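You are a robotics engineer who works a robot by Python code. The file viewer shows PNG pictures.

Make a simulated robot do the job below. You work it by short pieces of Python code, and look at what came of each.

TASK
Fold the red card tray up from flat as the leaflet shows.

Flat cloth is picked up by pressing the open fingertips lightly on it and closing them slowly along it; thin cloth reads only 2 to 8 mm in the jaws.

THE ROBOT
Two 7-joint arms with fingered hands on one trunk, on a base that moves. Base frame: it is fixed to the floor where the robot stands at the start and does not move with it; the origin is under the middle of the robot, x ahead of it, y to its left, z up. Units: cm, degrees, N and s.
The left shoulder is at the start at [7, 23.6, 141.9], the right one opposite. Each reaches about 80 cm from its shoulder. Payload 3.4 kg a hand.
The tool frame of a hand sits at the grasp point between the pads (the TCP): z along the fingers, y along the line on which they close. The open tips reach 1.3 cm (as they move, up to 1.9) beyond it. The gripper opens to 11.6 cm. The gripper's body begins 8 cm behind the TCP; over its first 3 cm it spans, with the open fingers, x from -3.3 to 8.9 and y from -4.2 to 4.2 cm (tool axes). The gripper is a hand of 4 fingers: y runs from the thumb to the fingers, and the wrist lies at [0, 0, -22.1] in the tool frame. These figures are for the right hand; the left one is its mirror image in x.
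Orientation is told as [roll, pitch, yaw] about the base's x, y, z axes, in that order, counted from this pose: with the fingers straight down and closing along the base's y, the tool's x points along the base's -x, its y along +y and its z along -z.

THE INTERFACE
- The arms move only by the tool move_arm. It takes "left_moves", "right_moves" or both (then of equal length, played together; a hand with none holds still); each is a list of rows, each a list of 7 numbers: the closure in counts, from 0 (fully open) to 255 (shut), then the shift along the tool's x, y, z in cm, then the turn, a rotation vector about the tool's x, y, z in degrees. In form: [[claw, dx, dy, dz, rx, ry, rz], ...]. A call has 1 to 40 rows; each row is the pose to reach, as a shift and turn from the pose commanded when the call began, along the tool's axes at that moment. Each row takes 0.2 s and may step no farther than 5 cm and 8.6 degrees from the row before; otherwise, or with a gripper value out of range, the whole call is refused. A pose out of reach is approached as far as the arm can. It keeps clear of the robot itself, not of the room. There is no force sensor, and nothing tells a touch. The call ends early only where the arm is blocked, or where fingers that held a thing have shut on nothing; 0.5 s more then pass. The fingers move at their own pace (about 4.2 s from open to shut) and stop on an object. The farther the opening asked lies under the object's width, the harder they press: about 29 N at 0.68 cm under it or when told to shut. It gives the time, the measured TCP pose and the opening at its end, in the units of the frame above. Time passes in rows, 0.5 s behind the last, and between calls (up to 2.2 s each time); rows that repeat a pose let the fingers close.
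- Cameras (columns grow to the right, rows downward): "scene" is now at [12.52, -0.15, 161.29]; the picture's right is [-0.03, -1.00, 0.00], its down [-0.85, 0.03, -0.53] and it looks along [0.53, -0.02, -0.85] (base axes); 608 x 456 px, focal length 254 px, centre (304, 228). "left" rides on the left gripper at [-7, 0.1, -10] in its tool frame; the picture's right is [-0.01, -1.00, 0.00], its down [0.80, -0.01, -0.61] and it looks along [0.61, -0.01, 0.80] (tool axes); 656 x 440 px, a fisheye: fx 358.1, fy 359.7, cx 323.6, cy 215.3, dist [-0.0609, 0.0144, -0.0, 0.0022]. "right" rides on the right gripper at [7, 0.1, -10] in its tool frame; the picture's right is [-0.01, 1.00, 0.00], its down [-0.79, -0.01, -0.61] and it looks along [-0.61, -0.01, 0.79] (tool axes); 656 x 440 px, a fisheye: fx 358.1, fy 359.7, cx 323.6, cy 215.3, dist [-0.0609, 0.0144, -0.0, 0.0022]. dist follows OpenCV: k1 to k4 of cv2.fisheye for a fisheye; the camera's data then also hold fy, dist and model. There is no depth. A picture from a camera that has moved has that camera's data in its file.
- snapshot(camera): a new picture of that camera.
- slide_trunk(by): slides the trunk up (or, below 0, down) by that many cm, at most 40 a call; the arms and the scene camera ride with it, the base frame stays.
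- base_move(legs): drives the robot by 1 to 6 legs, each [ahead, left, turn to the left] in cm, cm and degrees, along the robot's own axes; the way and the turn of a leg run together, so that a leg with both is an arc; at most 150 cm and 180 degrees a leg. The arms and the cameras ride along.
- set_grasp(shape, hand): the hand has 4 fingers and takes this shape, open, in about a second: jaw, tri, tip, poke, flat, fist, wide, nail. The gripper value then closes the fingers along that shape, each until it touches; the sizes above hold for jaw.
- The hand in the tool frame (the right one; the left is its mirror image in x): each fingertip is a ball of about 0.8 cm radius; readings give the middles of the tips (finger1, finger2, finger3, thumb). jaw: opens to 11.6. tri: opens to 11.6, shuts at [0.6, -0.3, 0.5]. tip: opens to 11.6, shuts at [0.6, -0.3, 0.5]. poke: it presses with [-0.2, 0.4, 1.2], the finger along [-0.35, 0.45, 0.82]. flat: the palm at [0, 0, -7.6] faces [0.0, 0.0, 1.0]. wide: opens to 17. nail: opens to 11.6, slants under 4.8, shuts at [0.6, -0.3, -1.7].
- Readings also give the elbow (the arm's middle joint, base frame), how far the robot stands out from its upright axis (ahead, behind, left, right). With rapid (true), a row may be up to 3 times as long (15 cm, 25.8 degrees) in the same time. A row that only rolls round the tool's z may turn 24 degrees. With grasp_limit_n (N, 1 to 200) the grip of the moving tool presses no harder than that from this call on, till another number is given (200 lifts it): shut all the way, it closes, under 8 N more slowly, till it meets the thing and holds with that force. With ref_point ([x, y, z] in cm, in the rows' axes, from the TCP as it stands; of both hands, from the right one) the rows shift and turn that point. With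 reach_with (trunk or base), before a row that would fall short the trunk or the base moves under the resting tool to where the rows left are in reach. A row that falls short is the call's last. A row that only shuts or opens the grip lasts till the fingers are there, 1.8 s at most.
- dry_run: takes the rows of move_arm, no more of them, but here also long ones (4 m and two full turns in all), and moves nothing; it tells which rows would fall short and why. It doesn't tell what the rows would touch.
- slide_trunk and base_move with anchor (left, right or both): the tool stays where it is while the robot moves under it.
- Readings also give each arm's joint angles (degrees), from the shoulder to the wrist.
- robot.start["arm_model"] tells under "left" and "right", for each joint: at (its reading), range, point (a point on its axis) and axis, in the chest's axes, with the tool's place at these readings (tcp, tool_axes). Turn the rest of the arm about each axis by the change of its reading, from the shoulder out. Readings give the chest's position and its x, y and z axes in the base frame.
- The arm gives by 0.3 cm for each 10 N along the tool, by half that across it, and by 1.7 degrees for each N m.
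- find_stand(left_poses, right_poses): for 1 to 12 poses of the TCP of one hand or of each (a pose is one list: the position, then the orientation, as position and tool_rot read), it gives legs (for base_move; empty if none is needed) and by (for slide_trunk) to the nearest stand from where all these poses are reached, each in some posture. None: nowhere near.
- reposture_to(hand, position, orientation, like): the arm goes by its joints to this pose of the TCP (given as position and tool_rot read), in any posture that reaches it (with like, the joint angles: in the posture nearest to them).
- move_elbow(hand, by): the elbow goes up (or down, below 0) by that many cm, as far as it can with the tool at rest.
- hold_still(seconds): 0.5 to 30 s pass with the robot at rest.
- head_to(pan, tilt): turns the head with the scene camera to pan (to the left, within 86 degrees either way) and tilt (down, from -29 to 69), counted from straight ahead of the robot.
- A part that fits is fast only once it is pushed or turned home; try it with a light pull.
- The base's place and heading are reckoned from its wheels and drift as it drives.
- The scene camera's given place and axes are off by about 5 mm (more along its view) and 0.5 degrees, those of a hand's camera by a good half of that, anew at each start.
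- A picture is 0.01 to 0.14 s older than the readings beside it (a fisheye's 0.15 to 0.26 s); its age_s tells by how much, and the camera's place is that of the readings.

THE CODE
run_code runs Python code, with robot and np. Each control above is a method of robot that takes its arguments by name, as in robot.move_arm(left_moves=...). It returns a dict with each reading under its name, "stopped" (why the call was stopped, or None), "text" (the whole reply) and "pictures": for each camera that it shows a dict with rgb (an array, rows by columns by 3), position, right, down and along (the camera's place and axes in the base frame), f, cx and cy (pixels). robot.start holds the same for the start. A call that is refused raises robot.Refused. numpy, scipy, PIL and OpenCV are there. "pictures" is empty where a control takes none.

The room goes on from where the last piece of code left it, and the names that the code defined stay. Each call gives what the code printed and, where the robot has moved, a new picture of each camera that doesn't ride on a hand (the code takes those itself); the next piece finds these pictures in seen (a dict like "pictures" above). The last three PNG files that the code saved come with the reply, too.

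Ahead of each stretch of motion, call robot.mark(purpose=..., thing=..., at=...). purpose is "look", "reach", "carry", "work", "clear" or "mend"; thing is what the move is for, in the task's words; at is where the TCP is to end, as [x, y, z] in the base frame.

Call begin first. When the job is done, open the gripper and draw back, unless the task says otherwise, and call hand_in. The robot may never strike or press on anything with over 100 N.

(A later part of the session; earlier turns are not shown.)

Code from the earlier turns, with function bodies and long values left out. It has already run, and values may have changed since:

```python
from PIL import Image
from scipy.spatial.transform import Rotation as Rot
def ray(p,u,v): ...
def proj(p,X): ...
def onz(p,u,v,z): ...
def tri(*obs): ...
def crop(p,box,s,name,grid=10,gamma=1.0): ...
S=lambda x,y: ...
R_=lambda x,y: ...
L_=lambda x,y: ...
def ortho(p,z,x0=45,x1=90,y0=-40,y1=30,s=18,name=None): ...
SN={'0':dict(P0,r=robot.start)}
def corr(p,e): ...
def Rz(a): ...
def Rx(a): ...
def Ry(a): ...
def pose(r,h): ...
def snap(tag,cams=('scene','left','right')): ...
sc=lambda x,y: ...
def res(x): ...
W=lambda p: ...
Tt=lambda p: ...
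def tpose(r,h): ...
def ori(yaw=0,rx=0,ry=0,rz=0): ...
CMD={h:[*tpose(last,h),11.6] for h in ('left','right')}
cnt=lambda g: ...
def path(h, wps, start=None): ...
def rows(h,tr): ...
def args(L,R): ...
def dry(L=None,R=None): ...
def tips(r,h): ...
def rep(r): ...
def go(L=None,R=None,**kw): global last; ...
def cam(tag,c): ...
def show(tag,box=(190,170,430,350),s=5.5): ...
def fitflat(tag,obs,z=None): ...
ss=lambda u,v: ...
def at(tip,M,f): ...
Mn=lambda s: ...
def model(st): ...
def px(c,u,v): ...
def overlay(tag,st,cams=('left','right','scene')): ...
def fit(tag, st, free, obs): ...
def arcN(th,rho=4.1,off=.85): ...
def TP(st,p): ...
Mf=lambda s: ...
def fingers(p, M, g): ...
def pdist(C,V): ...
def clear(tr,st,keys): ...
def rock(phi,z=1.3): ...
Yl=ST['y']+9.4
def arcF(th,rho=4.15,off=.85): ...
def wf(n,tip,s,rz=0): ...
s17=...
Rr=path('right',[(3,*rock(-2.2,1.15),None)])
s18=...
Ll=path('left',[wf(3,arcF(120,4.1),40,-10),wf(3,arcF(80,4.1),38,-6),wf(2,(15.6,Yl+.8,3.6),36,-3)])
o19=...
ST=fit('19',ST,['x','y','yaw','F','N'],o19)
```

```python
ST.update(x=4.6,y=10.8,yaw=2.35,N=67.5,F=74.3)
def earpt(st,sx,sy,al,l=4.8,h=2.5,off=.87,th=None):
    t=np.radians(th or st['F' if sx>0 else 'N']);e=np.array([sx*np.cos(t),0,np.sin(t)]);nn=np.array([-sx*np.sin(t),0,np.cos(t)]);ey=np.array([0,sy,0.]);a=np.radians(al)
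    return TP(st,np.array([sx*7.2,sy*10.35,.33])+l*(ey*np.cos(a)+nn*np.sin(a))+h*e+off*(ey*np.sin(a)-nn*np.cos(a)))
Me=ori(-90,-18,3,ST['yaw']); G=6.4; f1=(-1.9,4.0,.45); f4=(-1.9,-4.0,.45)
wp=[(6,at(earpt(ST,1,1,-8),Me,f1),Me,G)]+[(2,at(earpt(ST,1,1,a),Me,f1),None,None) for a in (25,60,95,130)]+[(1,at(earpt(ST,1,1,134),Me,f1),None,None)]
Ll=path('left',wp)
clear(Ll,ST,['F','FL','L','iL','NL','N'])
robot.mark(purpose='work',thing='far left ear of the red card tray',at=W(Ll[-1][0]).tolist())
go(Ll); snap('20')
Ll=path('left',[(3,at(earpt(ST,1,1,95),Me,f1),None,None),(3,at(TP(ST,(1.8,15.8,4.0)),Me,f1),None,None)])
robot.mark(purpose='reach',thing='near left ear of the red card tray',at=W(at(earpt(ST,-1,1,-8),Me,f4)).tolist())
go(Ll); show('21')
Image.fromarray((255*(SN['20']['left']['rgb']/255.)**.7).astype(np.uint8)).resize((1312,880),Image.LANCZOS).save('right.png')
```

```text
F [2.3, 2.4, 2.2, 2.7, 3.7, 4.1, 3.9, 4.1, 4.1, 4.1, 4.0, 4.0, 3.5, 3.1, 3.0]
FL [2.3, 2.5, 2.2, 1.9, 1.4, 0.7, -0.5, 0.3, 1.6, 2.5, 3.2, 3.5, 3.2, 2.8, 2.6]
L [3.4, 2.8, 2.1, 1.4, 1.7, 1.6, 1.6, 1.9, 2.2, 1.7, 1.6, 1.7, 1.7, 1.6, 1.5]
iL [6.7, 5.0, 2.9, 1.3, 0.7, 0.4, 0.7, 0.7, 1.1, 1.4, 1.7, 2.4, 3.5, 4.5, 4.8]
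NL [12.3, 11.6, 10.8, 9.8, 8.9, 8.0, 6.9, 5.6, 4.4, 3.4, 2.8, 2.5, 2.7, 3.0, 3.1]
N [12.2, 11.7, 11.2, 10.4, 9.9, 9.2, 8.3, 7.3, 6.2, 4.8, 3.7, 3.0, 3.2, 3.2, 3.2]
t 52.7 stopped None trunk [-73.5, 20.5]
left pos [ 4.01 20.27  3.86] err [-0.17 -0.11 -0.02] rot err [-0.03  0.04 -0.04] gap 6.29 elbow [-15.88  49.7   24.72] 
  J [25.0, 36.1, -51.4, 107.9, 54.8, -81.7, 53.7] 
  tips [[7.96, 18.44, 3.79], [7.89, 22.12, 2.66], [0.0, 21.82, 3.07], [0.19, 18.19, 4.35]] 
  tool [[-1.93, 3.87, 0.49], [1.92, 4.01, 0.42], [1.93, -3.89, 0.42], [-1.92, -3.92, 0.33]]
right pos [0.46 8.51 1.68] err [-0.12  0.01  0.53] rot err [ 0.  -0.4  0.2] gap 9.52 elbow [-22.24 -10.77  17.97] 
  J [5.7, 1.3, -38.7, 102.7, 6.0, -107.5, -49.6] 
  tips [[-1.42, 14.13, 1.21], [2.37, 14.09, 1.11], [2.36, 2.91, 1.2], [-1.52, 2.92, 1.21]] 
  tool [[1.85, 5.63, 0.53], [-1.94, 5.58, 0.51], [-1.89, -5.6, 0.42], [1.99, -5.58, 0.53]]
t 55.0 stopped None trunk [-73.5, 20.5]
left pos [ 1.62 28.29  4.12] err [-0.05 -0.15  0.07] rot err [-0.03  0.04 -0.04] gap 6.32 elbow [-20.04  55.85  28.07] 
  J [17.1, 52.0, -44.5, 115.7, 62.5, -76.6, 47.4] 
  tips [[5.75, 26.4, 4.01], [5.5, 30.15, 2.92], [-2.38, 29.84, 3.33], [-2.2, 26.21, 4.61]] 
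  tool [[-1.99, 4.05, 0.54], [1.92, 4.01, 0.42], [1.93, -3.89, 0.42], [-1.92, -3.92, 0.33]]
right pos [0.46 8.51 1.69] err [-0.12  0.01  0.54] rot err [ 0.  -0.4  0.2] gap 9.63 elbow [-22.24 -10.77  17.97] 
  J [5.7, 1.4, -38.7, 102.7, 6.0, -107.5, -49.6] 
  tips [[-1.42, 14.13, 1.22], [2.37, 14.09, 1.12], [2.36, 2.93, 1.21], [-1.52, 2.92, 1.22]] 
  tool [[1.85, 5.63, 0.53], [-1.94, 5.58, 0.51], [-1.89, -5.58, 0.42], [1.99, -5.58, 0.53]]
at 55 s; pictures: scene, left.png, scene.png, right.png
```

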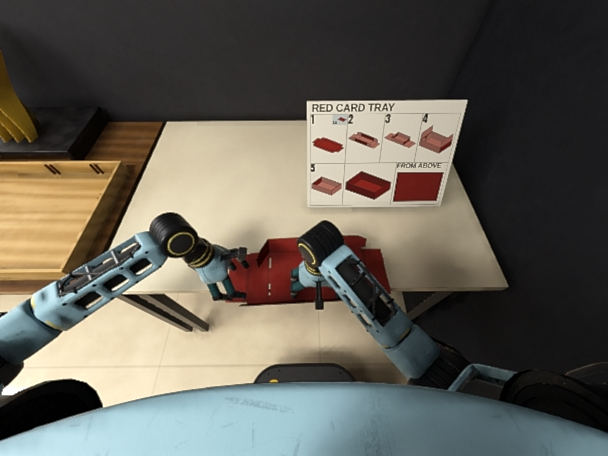

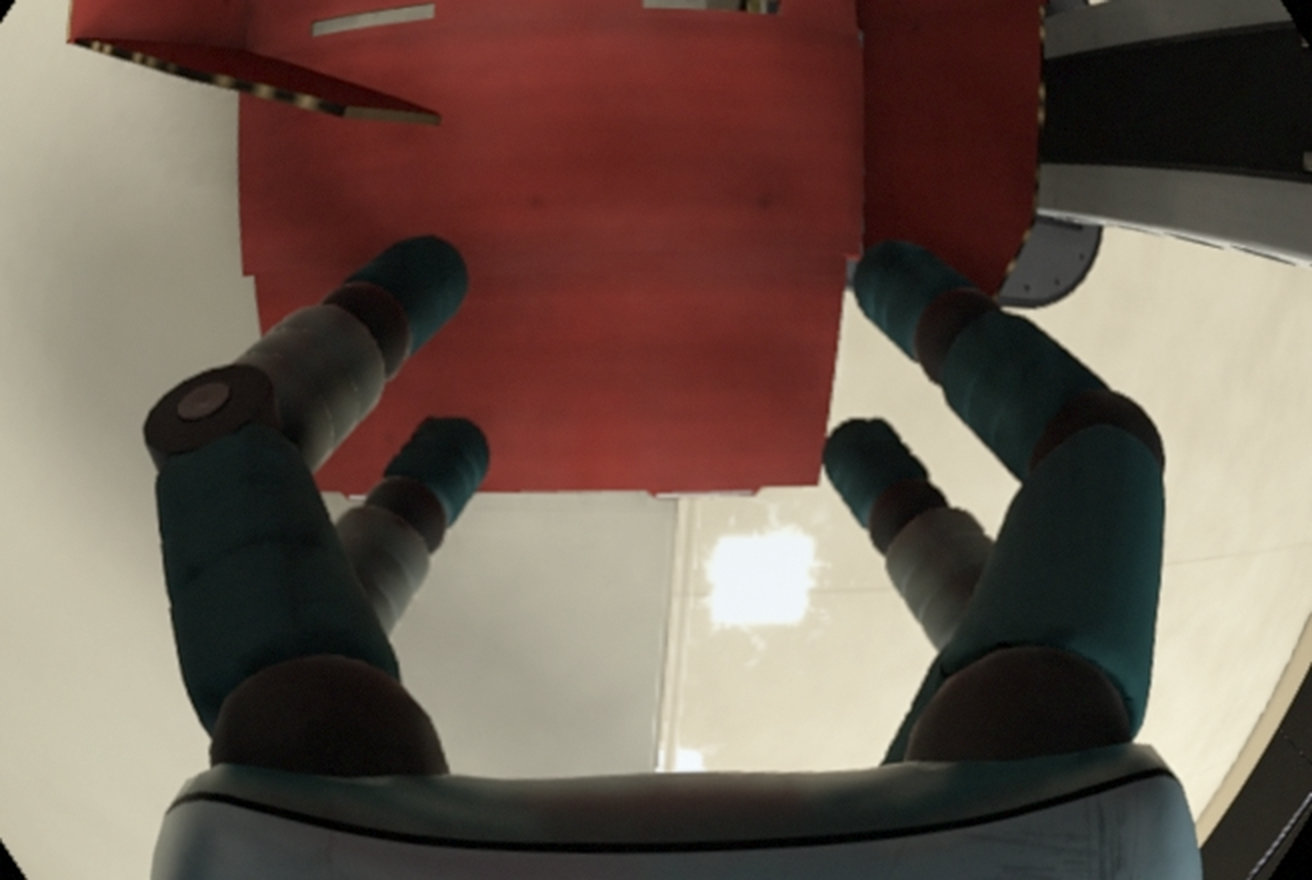

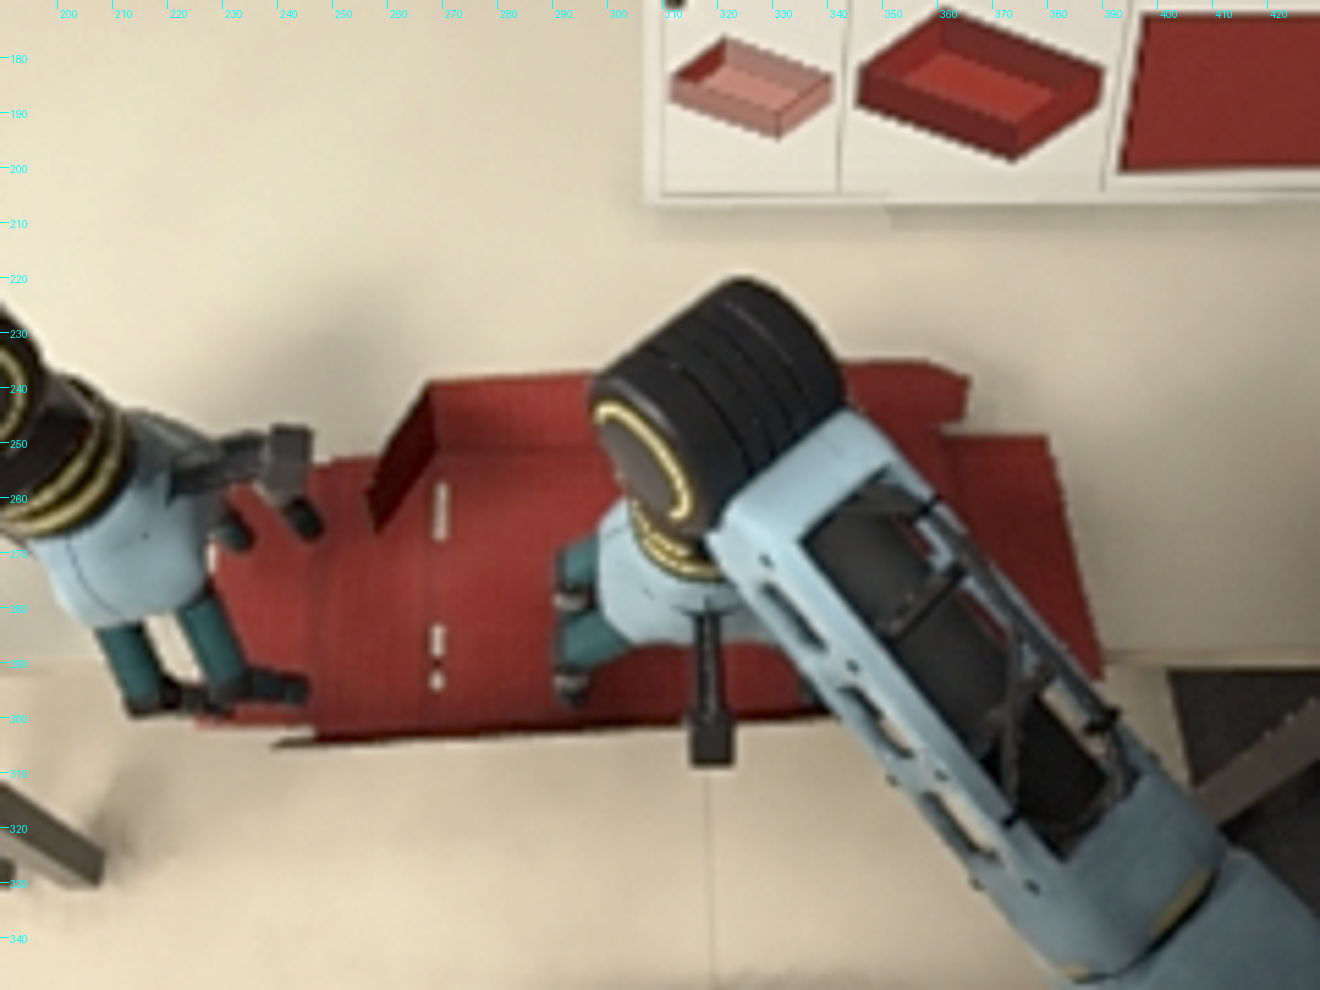

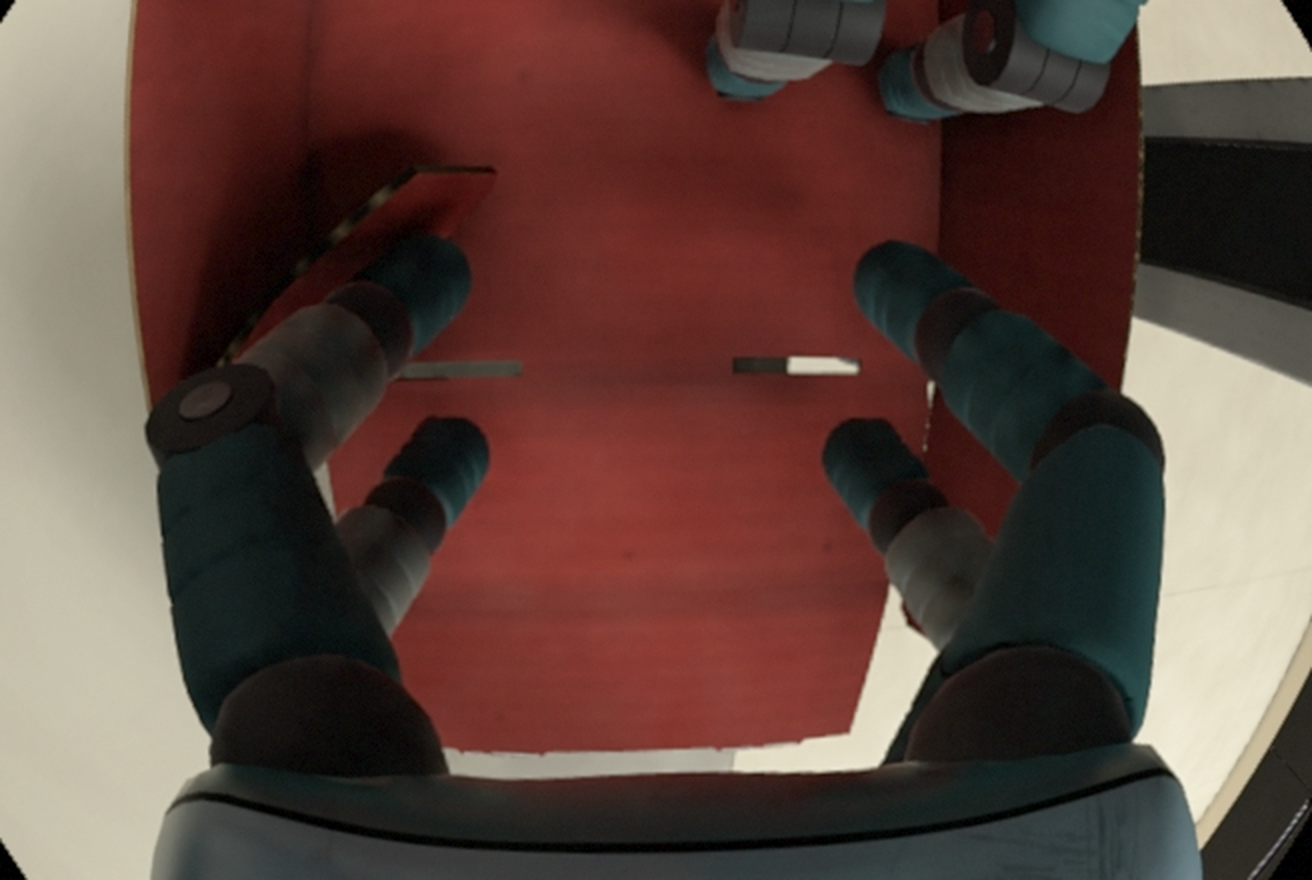

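```python
ST=fit('21',dict(ST,FL=68),['FL','F'],[('left','FL',3,None,440,119),('left','FL',4,None,345,111),('left','F',1,None,70,42)])
fit('20',dict(ST,FL=130),['FL','F'],[('left','FL',3,None,497,171),('left','FL',4,None,413,168),('left','F',1,2,130,200)])
Me2=ori(-90,-18,-3,ST['yaw']);Me3=ori(-90,-18,0,ST['yaw'])
wp=[(2,at(TP(ST,(-7.0,18.4,4.0)),Me,f4),None,None),(2,at(TP(ST,(-9.6,18.3,3.3)),Me2,f4),Me2,None),(2,at(earpt(ST,-1,1,-8,h=3.1),Me2,f4),None,None)]
wp+=[(2,at(earpt(ST,-1,1,a,h=h),M,f4),M,None) for a,h,M in ((25,2.6,Me2),(60,2.3,Me2),(95,2.2,Me3),(132,2.2,Me3))]+[(2,at(earpt(ST,-1,1,138,h=2.2),Me3,f4),None,None)]
Ll=path('left',wp)
clear(Ll,ST,['FL','L','iL','NL','N'])
robot.mark(purpose='work',thing='near left ear of the red card tray',at=W(Ll[-1][0]).tolist())
go(Ll); snap('22')
Ll=path('left',[(3,at(earpt(ST,-1,1,95,h=2.3),Me3,f4),None,None),(2,at(TP(ST,(-4,14.3,5.0)),Me3,f4),None,None),(2,at(TP(ST,(-3.6,14.6,8.8)),Me3,f4),None,None)])
robot.mark(purpose='clear',thing='left ears of the red card tray',at=W(Ll[-1][0]).tolist())
go(Ll); show('23')
Image.fromarray((255*(SN['22']['left']['rgb']/255.)**.7).astype(np.uint8)).resize((1312,880),Image.LANCZOS).save('right.png')
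```

```text
{'FL': 64.29, 'F': 90.17} rms 13.58
{'FL': 136.97, 'F': 91.62} rms 24.74
FL [3.1, 4.3, 4.6, 4.9, 3.6, 2.6, 1.8, 1.0, 0.8, 0.4, -0.4, -0.4, -0.1, -0.8, -0.8, -0.9]
L [2.9, 3.3, 3.4, 3.4, 2.3, 1.9, 2.1, 2.0, 2.3, 1.9, 1.7, 1.9, 1.8, 1.6, 1.5, 1.5]
iL [1.5, 1.4, 1.4, 1.5, 1.0, 0.7, 0.9, 0.9, 1.3, 1.5, 1.8, 2.5, 3.7, 4.7, 4.9, 5.0]
NL [1.4, 1.3, 0.6, 0.9, 0.5, 0.6, -0.5, 0.4, 1.7, 2.5, 3.3, 3.6, 3.3, 2.9, 2.7, 2.6]
N [6.3, 7.4, 7.2, 7.2, 5.6, 4.1, 3.9, 4.1, 4.1, 4.1, 4.1, 4.1, 3.7, 3.0, 2.8, 2.7]
t 58.8 stopped None trunk [-73.5, 20.5]
left pos [ 3.71 20.02  3.79] err [-0.03 -0.06  0.11] rot err [-0.1  -0.1  -0.02] gap 6.3 elbow [-16.67  50.02  24.45] 
  J [23.4, 36.6, -51.9, 110.4, 50.9, -79.9, 54.7] 
  tips [[7.84, 18.13, 3.9], [7.65, 21.88, 2.8], [-0.25, 21.57, 2.79], [-0.24, 17.98, 3.94]] 
  tool [[-1.99, 4.05, 0.54], [1.92, 4.01, 0.42], [1.93, -3.89, 0.42], [-1.83, -4.03, 0.44]]
right pos [0.49 8.6  1.73] err [-0.1   0.1   0.58] rot err [-0.1 -0.5  0.2] gap 9.64 elbow [-21.9  -10.49  18.1 ] 
  J [5.7, 1.3, -38.8, 102.6, 5.9, -107.4, -49.6] 
  tips [[-1.4, 14.23, 1.25], [2.39, 14.19, 1.15], [2.38, 3.03, 1.27], [-1.5, 3.02, 1.27]] 
  tool [[1.85, 5.63, 0.53], [-1.94, 5.58, 0.51], [-1.89, -5.58, 0.42], [1.99, -5.58, 0.53]]
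t 61.0 stopped None trunk [-73.5, 20.5]
left pos [ 4.38 27.36  8.63] err [ 0.06  0.01 -0.01] rot err [-0.09 -0.19  0.01] gap 6.37 elbow [-18.14  55.06  28.41] 
  J [22.5, 50.1, -42.5, 117.8, 63.2, -81.9, 49.8] 
  tips [[8.52, 25.46, 8.75], [8.32, 29.21, 7.65], [0.43, 28.9, 7.62], [0.43, 25.31, 8.77]] 
  tool [[-1.99, 4.05, 0.54], [1.92, 4.01, 0.42], [1.93, -3.89, 0.42], [-1.83, -4.03, 0.44]]
right pos [0.48 8.62 1.71] err [-0.1   0.12  0.56] rot err [ 0.  -0.4  0.2] gap 9.58 elbow [-21.84 -10.55  18.33] 
  J [5.7, 1.3, -38.7, 102.6, 6.0, -107.4, -49.6] 
  tips [[-1.4, 14.25, 1.24], [2.39, 14.21, 1.14], [2.38, 3.05, 1.23], [-1.5, 3.04, 1.24]] 
  tool [[1.85, 5.63, 0.53], [-1.94, 5.58, 0.51], [-1.89, -5.58, 0.42], [1.99, -5.58, 0.53]]
at 61 s; pictures: scene, left.png, scene.png, right.png
```

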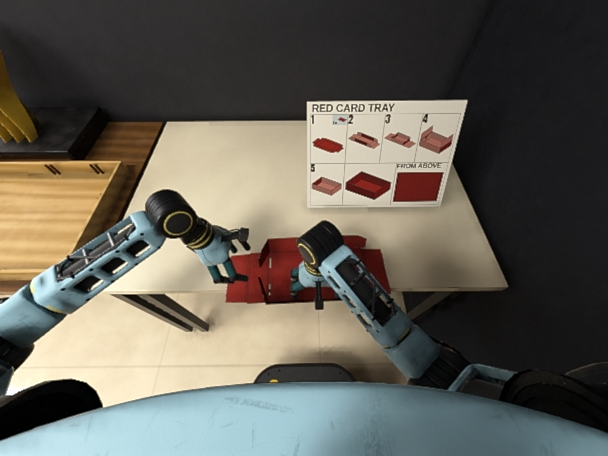

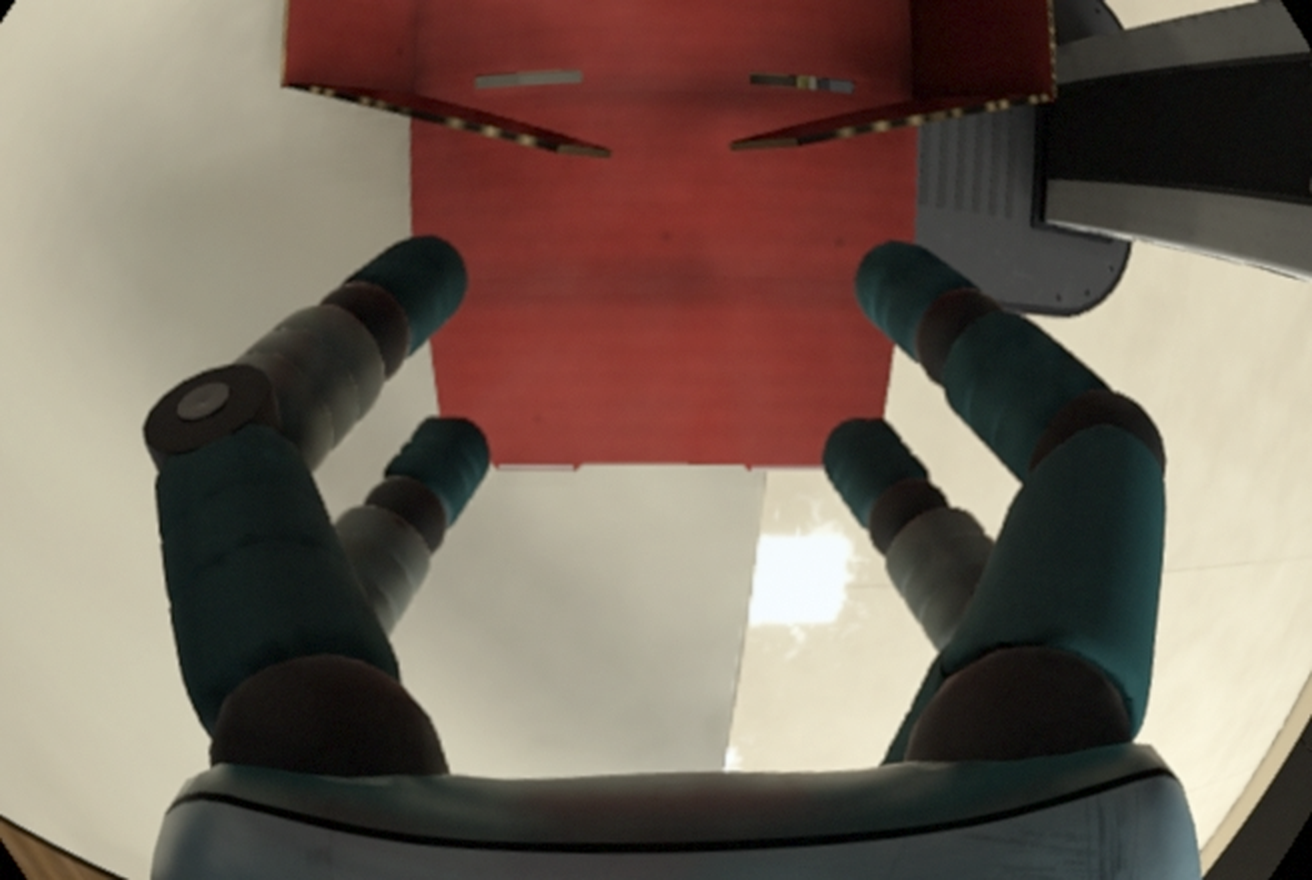

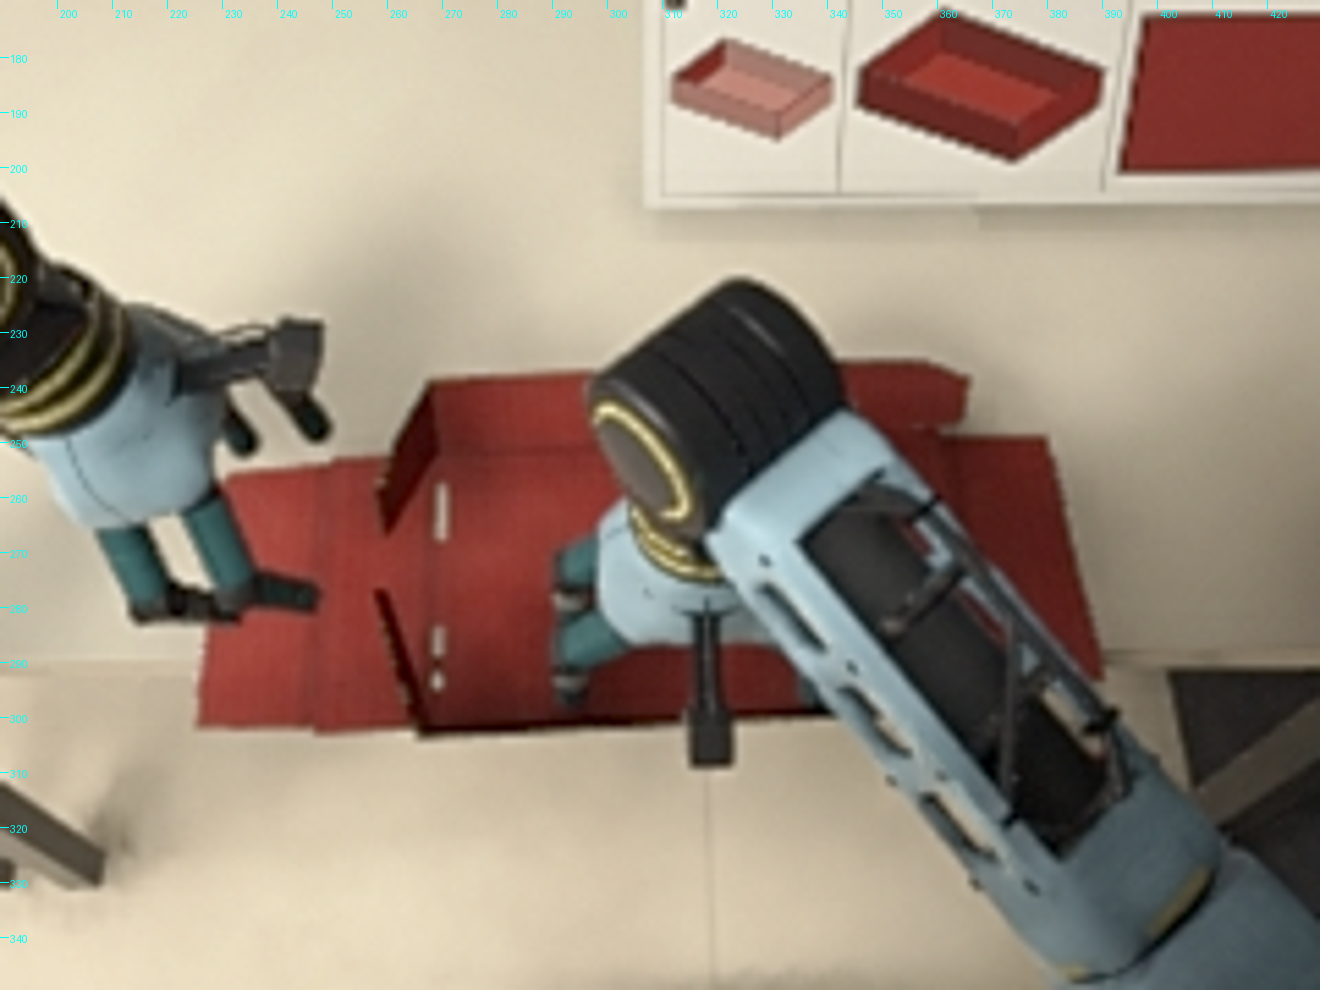

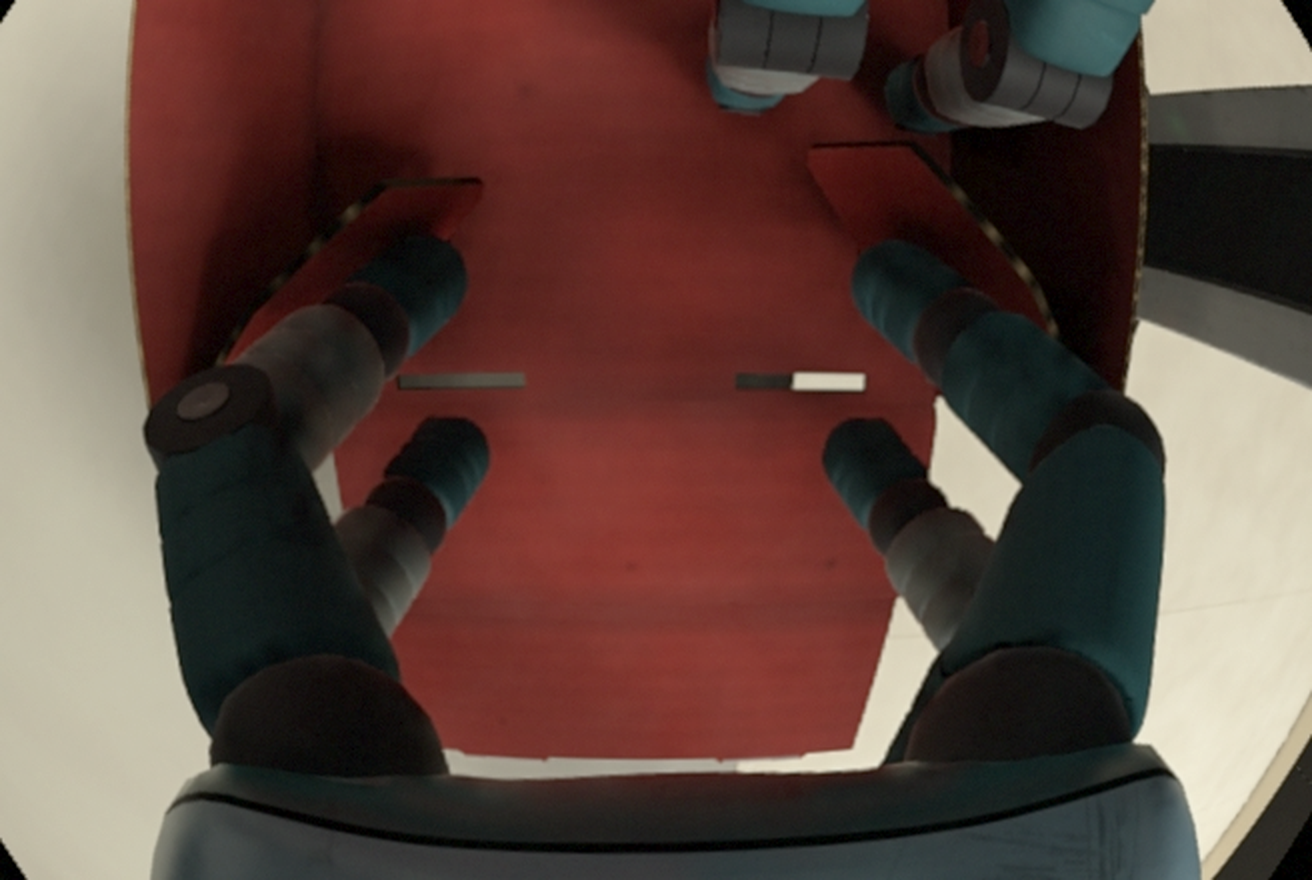

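```python
ST=fit('23',dict(ST,F=74,FL=70,NL=70),['x','y','yaw','FL','F','NL','N'],[('left','FL',2,None,611,154),('left','FL',3,None,558,148),('left','F',1,None,283,86),('left','NL',2,None,731,147),('left','NL',3,None,797,142),('left','N',1,None,1054,97),('left','sFL',1,2,475,83,'m'),('left','sFL',0,3,583,76,'m'),('left','sNL',0,3,750,79,'m'),('left','sNL',1,2,854,88,'m'),('right','sNL',1,2,1176,328,'m'),('right','sFR',1,2,379,668,'m'),('right','iR',1,None,138,659)])
overlay('23',ST)
```

```text
{'x': 4.79, 'y': 10.73, 'yaw': 2.29, 'FL': 71.13, 'F': 69.76, 'NL': 72.85, 'N': 68.04} rms 1.12
at 61 s; pictures: left.png, right.png, scene.png
```

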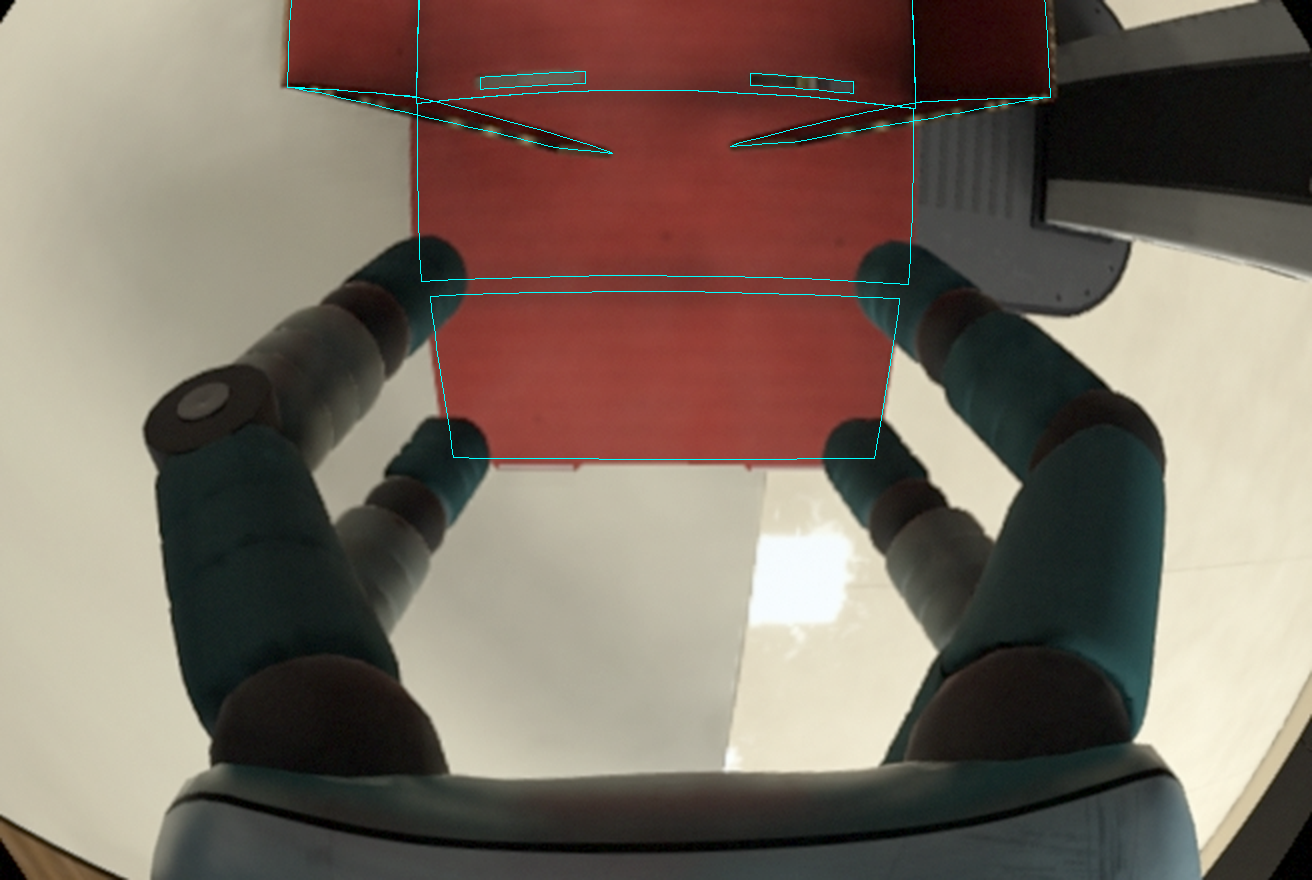

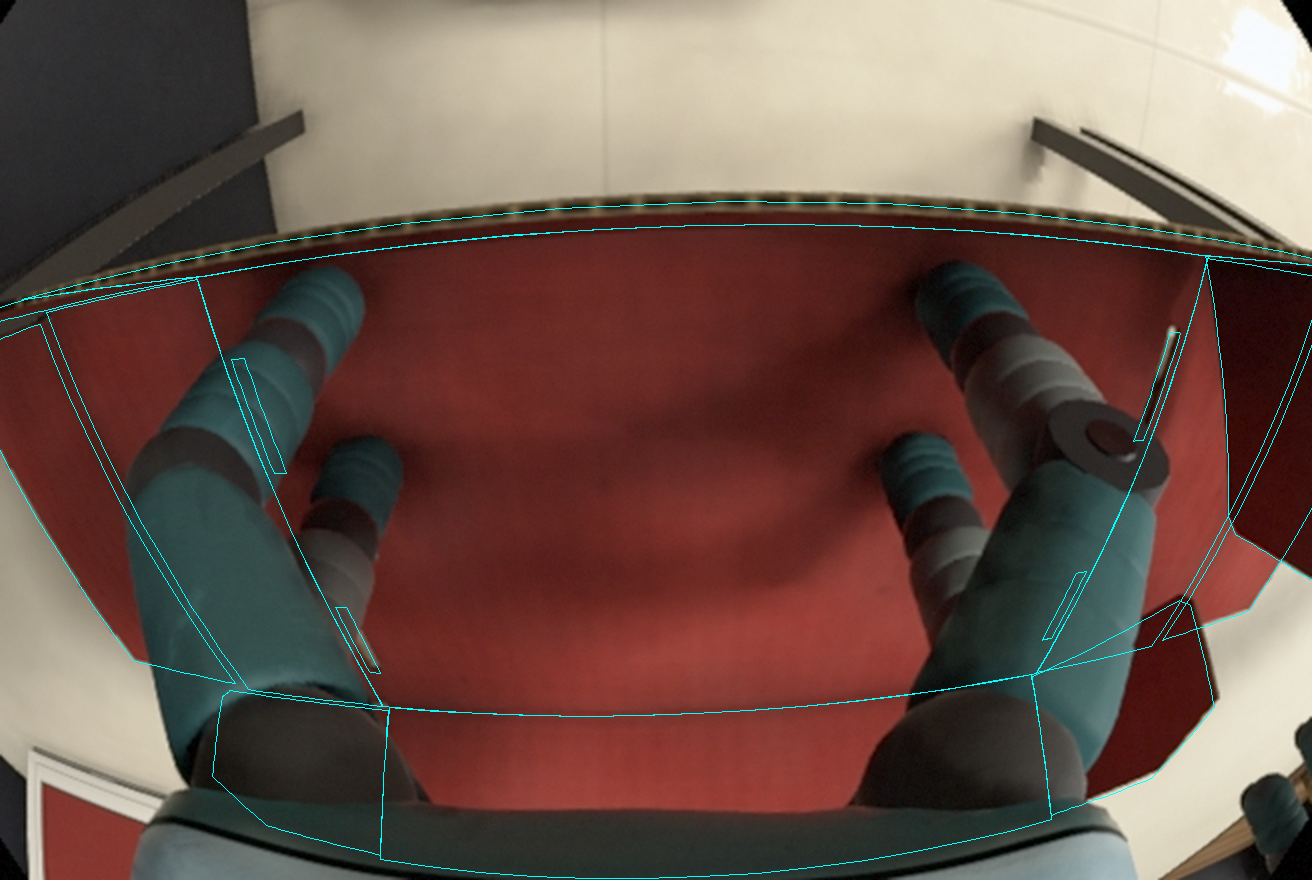

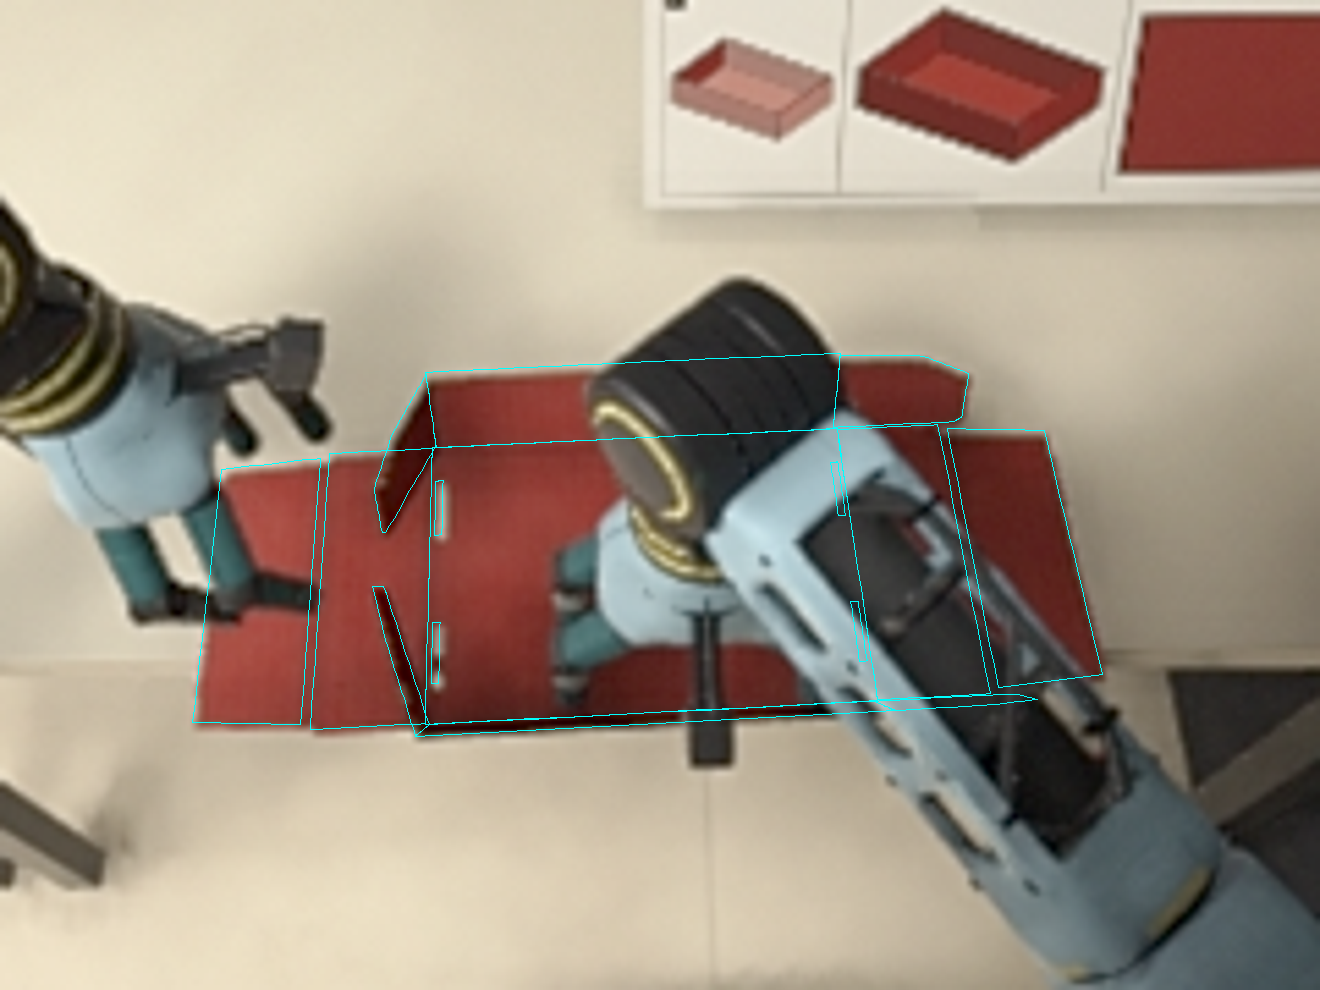

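```python
ST.update(x=4.65,y=10.78)
dyaw=-2.8; c=np.array([ST['x'],ST['y'],0]); p0,M0,_=CMD['right']
p1=c+Rz(dyaw)@(p0-c)+[0,0,.2]; M1=Rz(dyaw)@ori(0,0,1)
S2=dict(ST,yaw=ST['yaw']+dyaw)
r1=(1.9,5.6,.48); r2=(-1.9,5.6,.48); Mr=ori(S2['yaw'])
Rr=path('right',[(2,p1,M1,None),(3,p1+[.9,-1.0,5.5],None,None),(6,at(TP(S2,(9.3,-15.2,7.4)),Mr,r1),Mr,None),(2,at(TP(S2,(10.5,-15.5,5.6)),Mr,r1),None,None),(3,at(TP(S2,(10.4,-15.5,3.0)),Mr,r1),None,None)])
Ml=ori(S2['yaw'])
Ll=path('left',[(12,TP(S2,(0,4.5,8.8)),Ml,9.6),(3,TP(S2,(0,3.4,3.2)),None,None),(3,TP(S2,(0,3.4,1.2)),None,None)])
clear(Rr,S2,['N','NR','F','FR']);clear(Ll,S2,['NL','FL'])
dry(Ll,Rr)
robot.mark(purpose='reach',thing='far right ear of the red card tray',at=W(Rr[-1][0]).tolist())
go(Ll,Rr); show('24')
```

```text
N [0.4, 0.3, 0.9, 2.2, 3.2, 4.5, 7.2, 10.2, 13.2, 16.0, 17.8, 18.3, 18.4, 18.1, 17.8, 17.7]
NR [2.0, 2.1, 2.3, 2.9, 3.5, 4.5, 7.0, 10.0, 13.2, 15.7, 17.1, 17.7, 17.7, 17.4, 17.1, 17.0]
F [8.5, 8.5, 8.5, 9.0, 9.1, 8.0, 5.8, 3.0, 1.4, 3.5, 4.6, 4.6, 4.6, 4.6, 4.5, 4.5]
FR [9.1, 9.3, 9.3, 9.6, 9.6, 8.4, 6.1, 3.9, 1.6, 2.1, 2.0, 1.8, 1.3, 1.0, 0.9, 0.9]
NL [2.5, 2.1, 2.1, 1.6, 1.3, 2.6, 4.1, 3.2, 2.6, 2.2, 2.3, 2.6, 2.3, 2.2, 2.2, 2.2, 2.1, 2.1]
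FL [3.3, 3.3, 3.1, 2.8, 2.4, 1.9, 1.6, 1.5, 1.6, 2.0, 2.4, 2.8, 2.4, 2.4, 2.4, 2.3, 2.3, 2.3]
DRY every row is in reach
left fingertips at the last pose, as now bent (base frame): [[64.1, 16.8, 78.5], [60.4, 17.6, 78.6], [58.9, 9.7, 78.6], [62.5, 9.0, 78.6]]
right fingertips at the last pose, as now bent (base frame): [[68.1, -7.3, 80.9], [71.8, -8.0, 80.9], [69.7, -19.0, 80.9], [66.0, -18.2, 80.9]]
Traceback (most recent call last):
  File "code37", line 13, in <module>
    go(Ll,Rr); show('24')
    ~~^^^^^^^
  File "code12", line 40, in go
    r=robot.move_arm(**args(L,R),**kw); last=r
Refused: row 8 steps farther than a row can; nothing moved
at 61 s; pictures: scene
```

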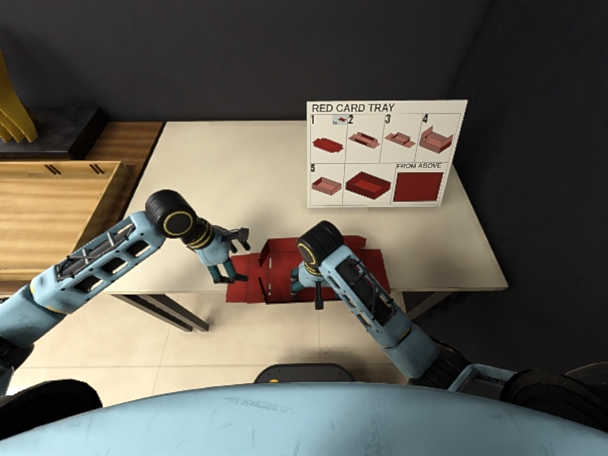

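```python
def chk(L,R):
    n=max(len(L or []),len(R or []));T={}
    for h,tr in (('left',L),('right',R)):
        tr=[CMD[h]]+(tr or []);tr=tr+[tr[-1]]*(n+1-len(tr));T[h]=tr
        print(h,'max step',round(max(np.linalg.norm(a[0]-b[0]) for a,b in zip(tr,tr[1:])),2),round(max(np.degrees(Rot.from_matrix(a[1].T@b[1]).magnitude()) for a,b in zip(tr,tr[1:])),2))
    def body(w,s):
        C,r=fingers(*w);B=np.array([[0,1.3,-10,3.6],[0,-1.3,-10,3.6],[0,0,-14,3.8],[0,0,-22.1,6],[7.4*s,0,-10,1.9],[-3.9*s,0,-11,1.9]]);return np.r_[C,B[:,:3]@w[1].T+w[0]],np.r_[r,B[:,3]]
    o=[]
    for a,b in zip(T['left'],T['right']):
        (C,r),(D,q)=body(a,-1),body(b,1);o.append((np.linalg.norm(C[:,None]-D[None],axis=2)-r[:,None]-q[None]).min())
    print('hands apart',np.round(o,1).tolist())
Rr=path('right',[(2,p1,M1,None),(3,p1+[.9,-1.0,5.5],None,None),(8,at(TP(S2,(9.3,-15.2,7.4)),Mr,r1),Mr,None),(2,at(TP(S2,(10.5,-15.5,5.6)),Mr,r1),None,None),(3,at(TP(S2,(10.4,-15.5,3.0)),Mr,r1),None,None)])
Ll=path('left',[(13,TP(S2,(0,4.5,8.8)),Ml,9.6),(3,TP(S2,(0,3.4,3.2)),None,None),(3,TP(S2,(0,3.4,1.2)),None,None)])
chk(Ll,Rr)
robot.mark(purpose='reach',thing='far right ear of the red card tray',at=W(Rr[-1][0]).tolist())
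go(Ll,Rr); show('24')
```

```text
left max step 2.51 6.82
right max step 3.87 1.52
hands apart [7.6, 7.4, 7.2, 6.9, 5.8, 4.8, 4.3, 4.7, 6.0, 7.9, 10.0, 12.1, 13.5, 14.0, 14.1, 14.1, 13.9, 13.9, 13.9, 13.9]
t 65.5 stopped None trunk [-73.5, 20.5]
left pos [ 4.7  13.98  1.56] err [ 0.02 -0.2   0.36] rot err [-0.2   0.1   0.01] gap 9.58 elbow [-14.31  37.89  21.08] 
  J [24.7, 9.7, -53.4, 93.2, 25.7, -100.0, 143.2] 
  tips [[6.69, 19.58, 1.18], [2.88, 19.73, 1.1], [2.77, 8.45, 1.0], [6.48, 8.41, 1.12]] 
  tool [[-1.94, 5.62, 0.36], [1.87, 5.73, 0.45], [1.88, -5.55, 0.58], [-1.83, -5.56, 0.46]]
right pos [ 16.66 -10.59   3.41] err [-0.11 -0.16 -0.07] rot err [ 0.    0.2  -0.29] gap 9.58 elbow [-11.78 -21.03  23.91] 
  J [29.0, 22.3, -28.3, 81.3, 31.9, -98.3, -66.4] 
  tips [[14.88, -4.94, 2.89], [18.67, -5.04, 2.9], [18.47, -16.2, 2.99], [14.59, -16.14, 2.89]] 
  tool [[1.85, 5.63, 0.53], [-1.94, 5.58, 0.51], [-1.89, -5.58, 0.42], [1.99, -5.58, 0.53]]
at 65 s; pictures: scene, left.png, right.png, scene.png
```

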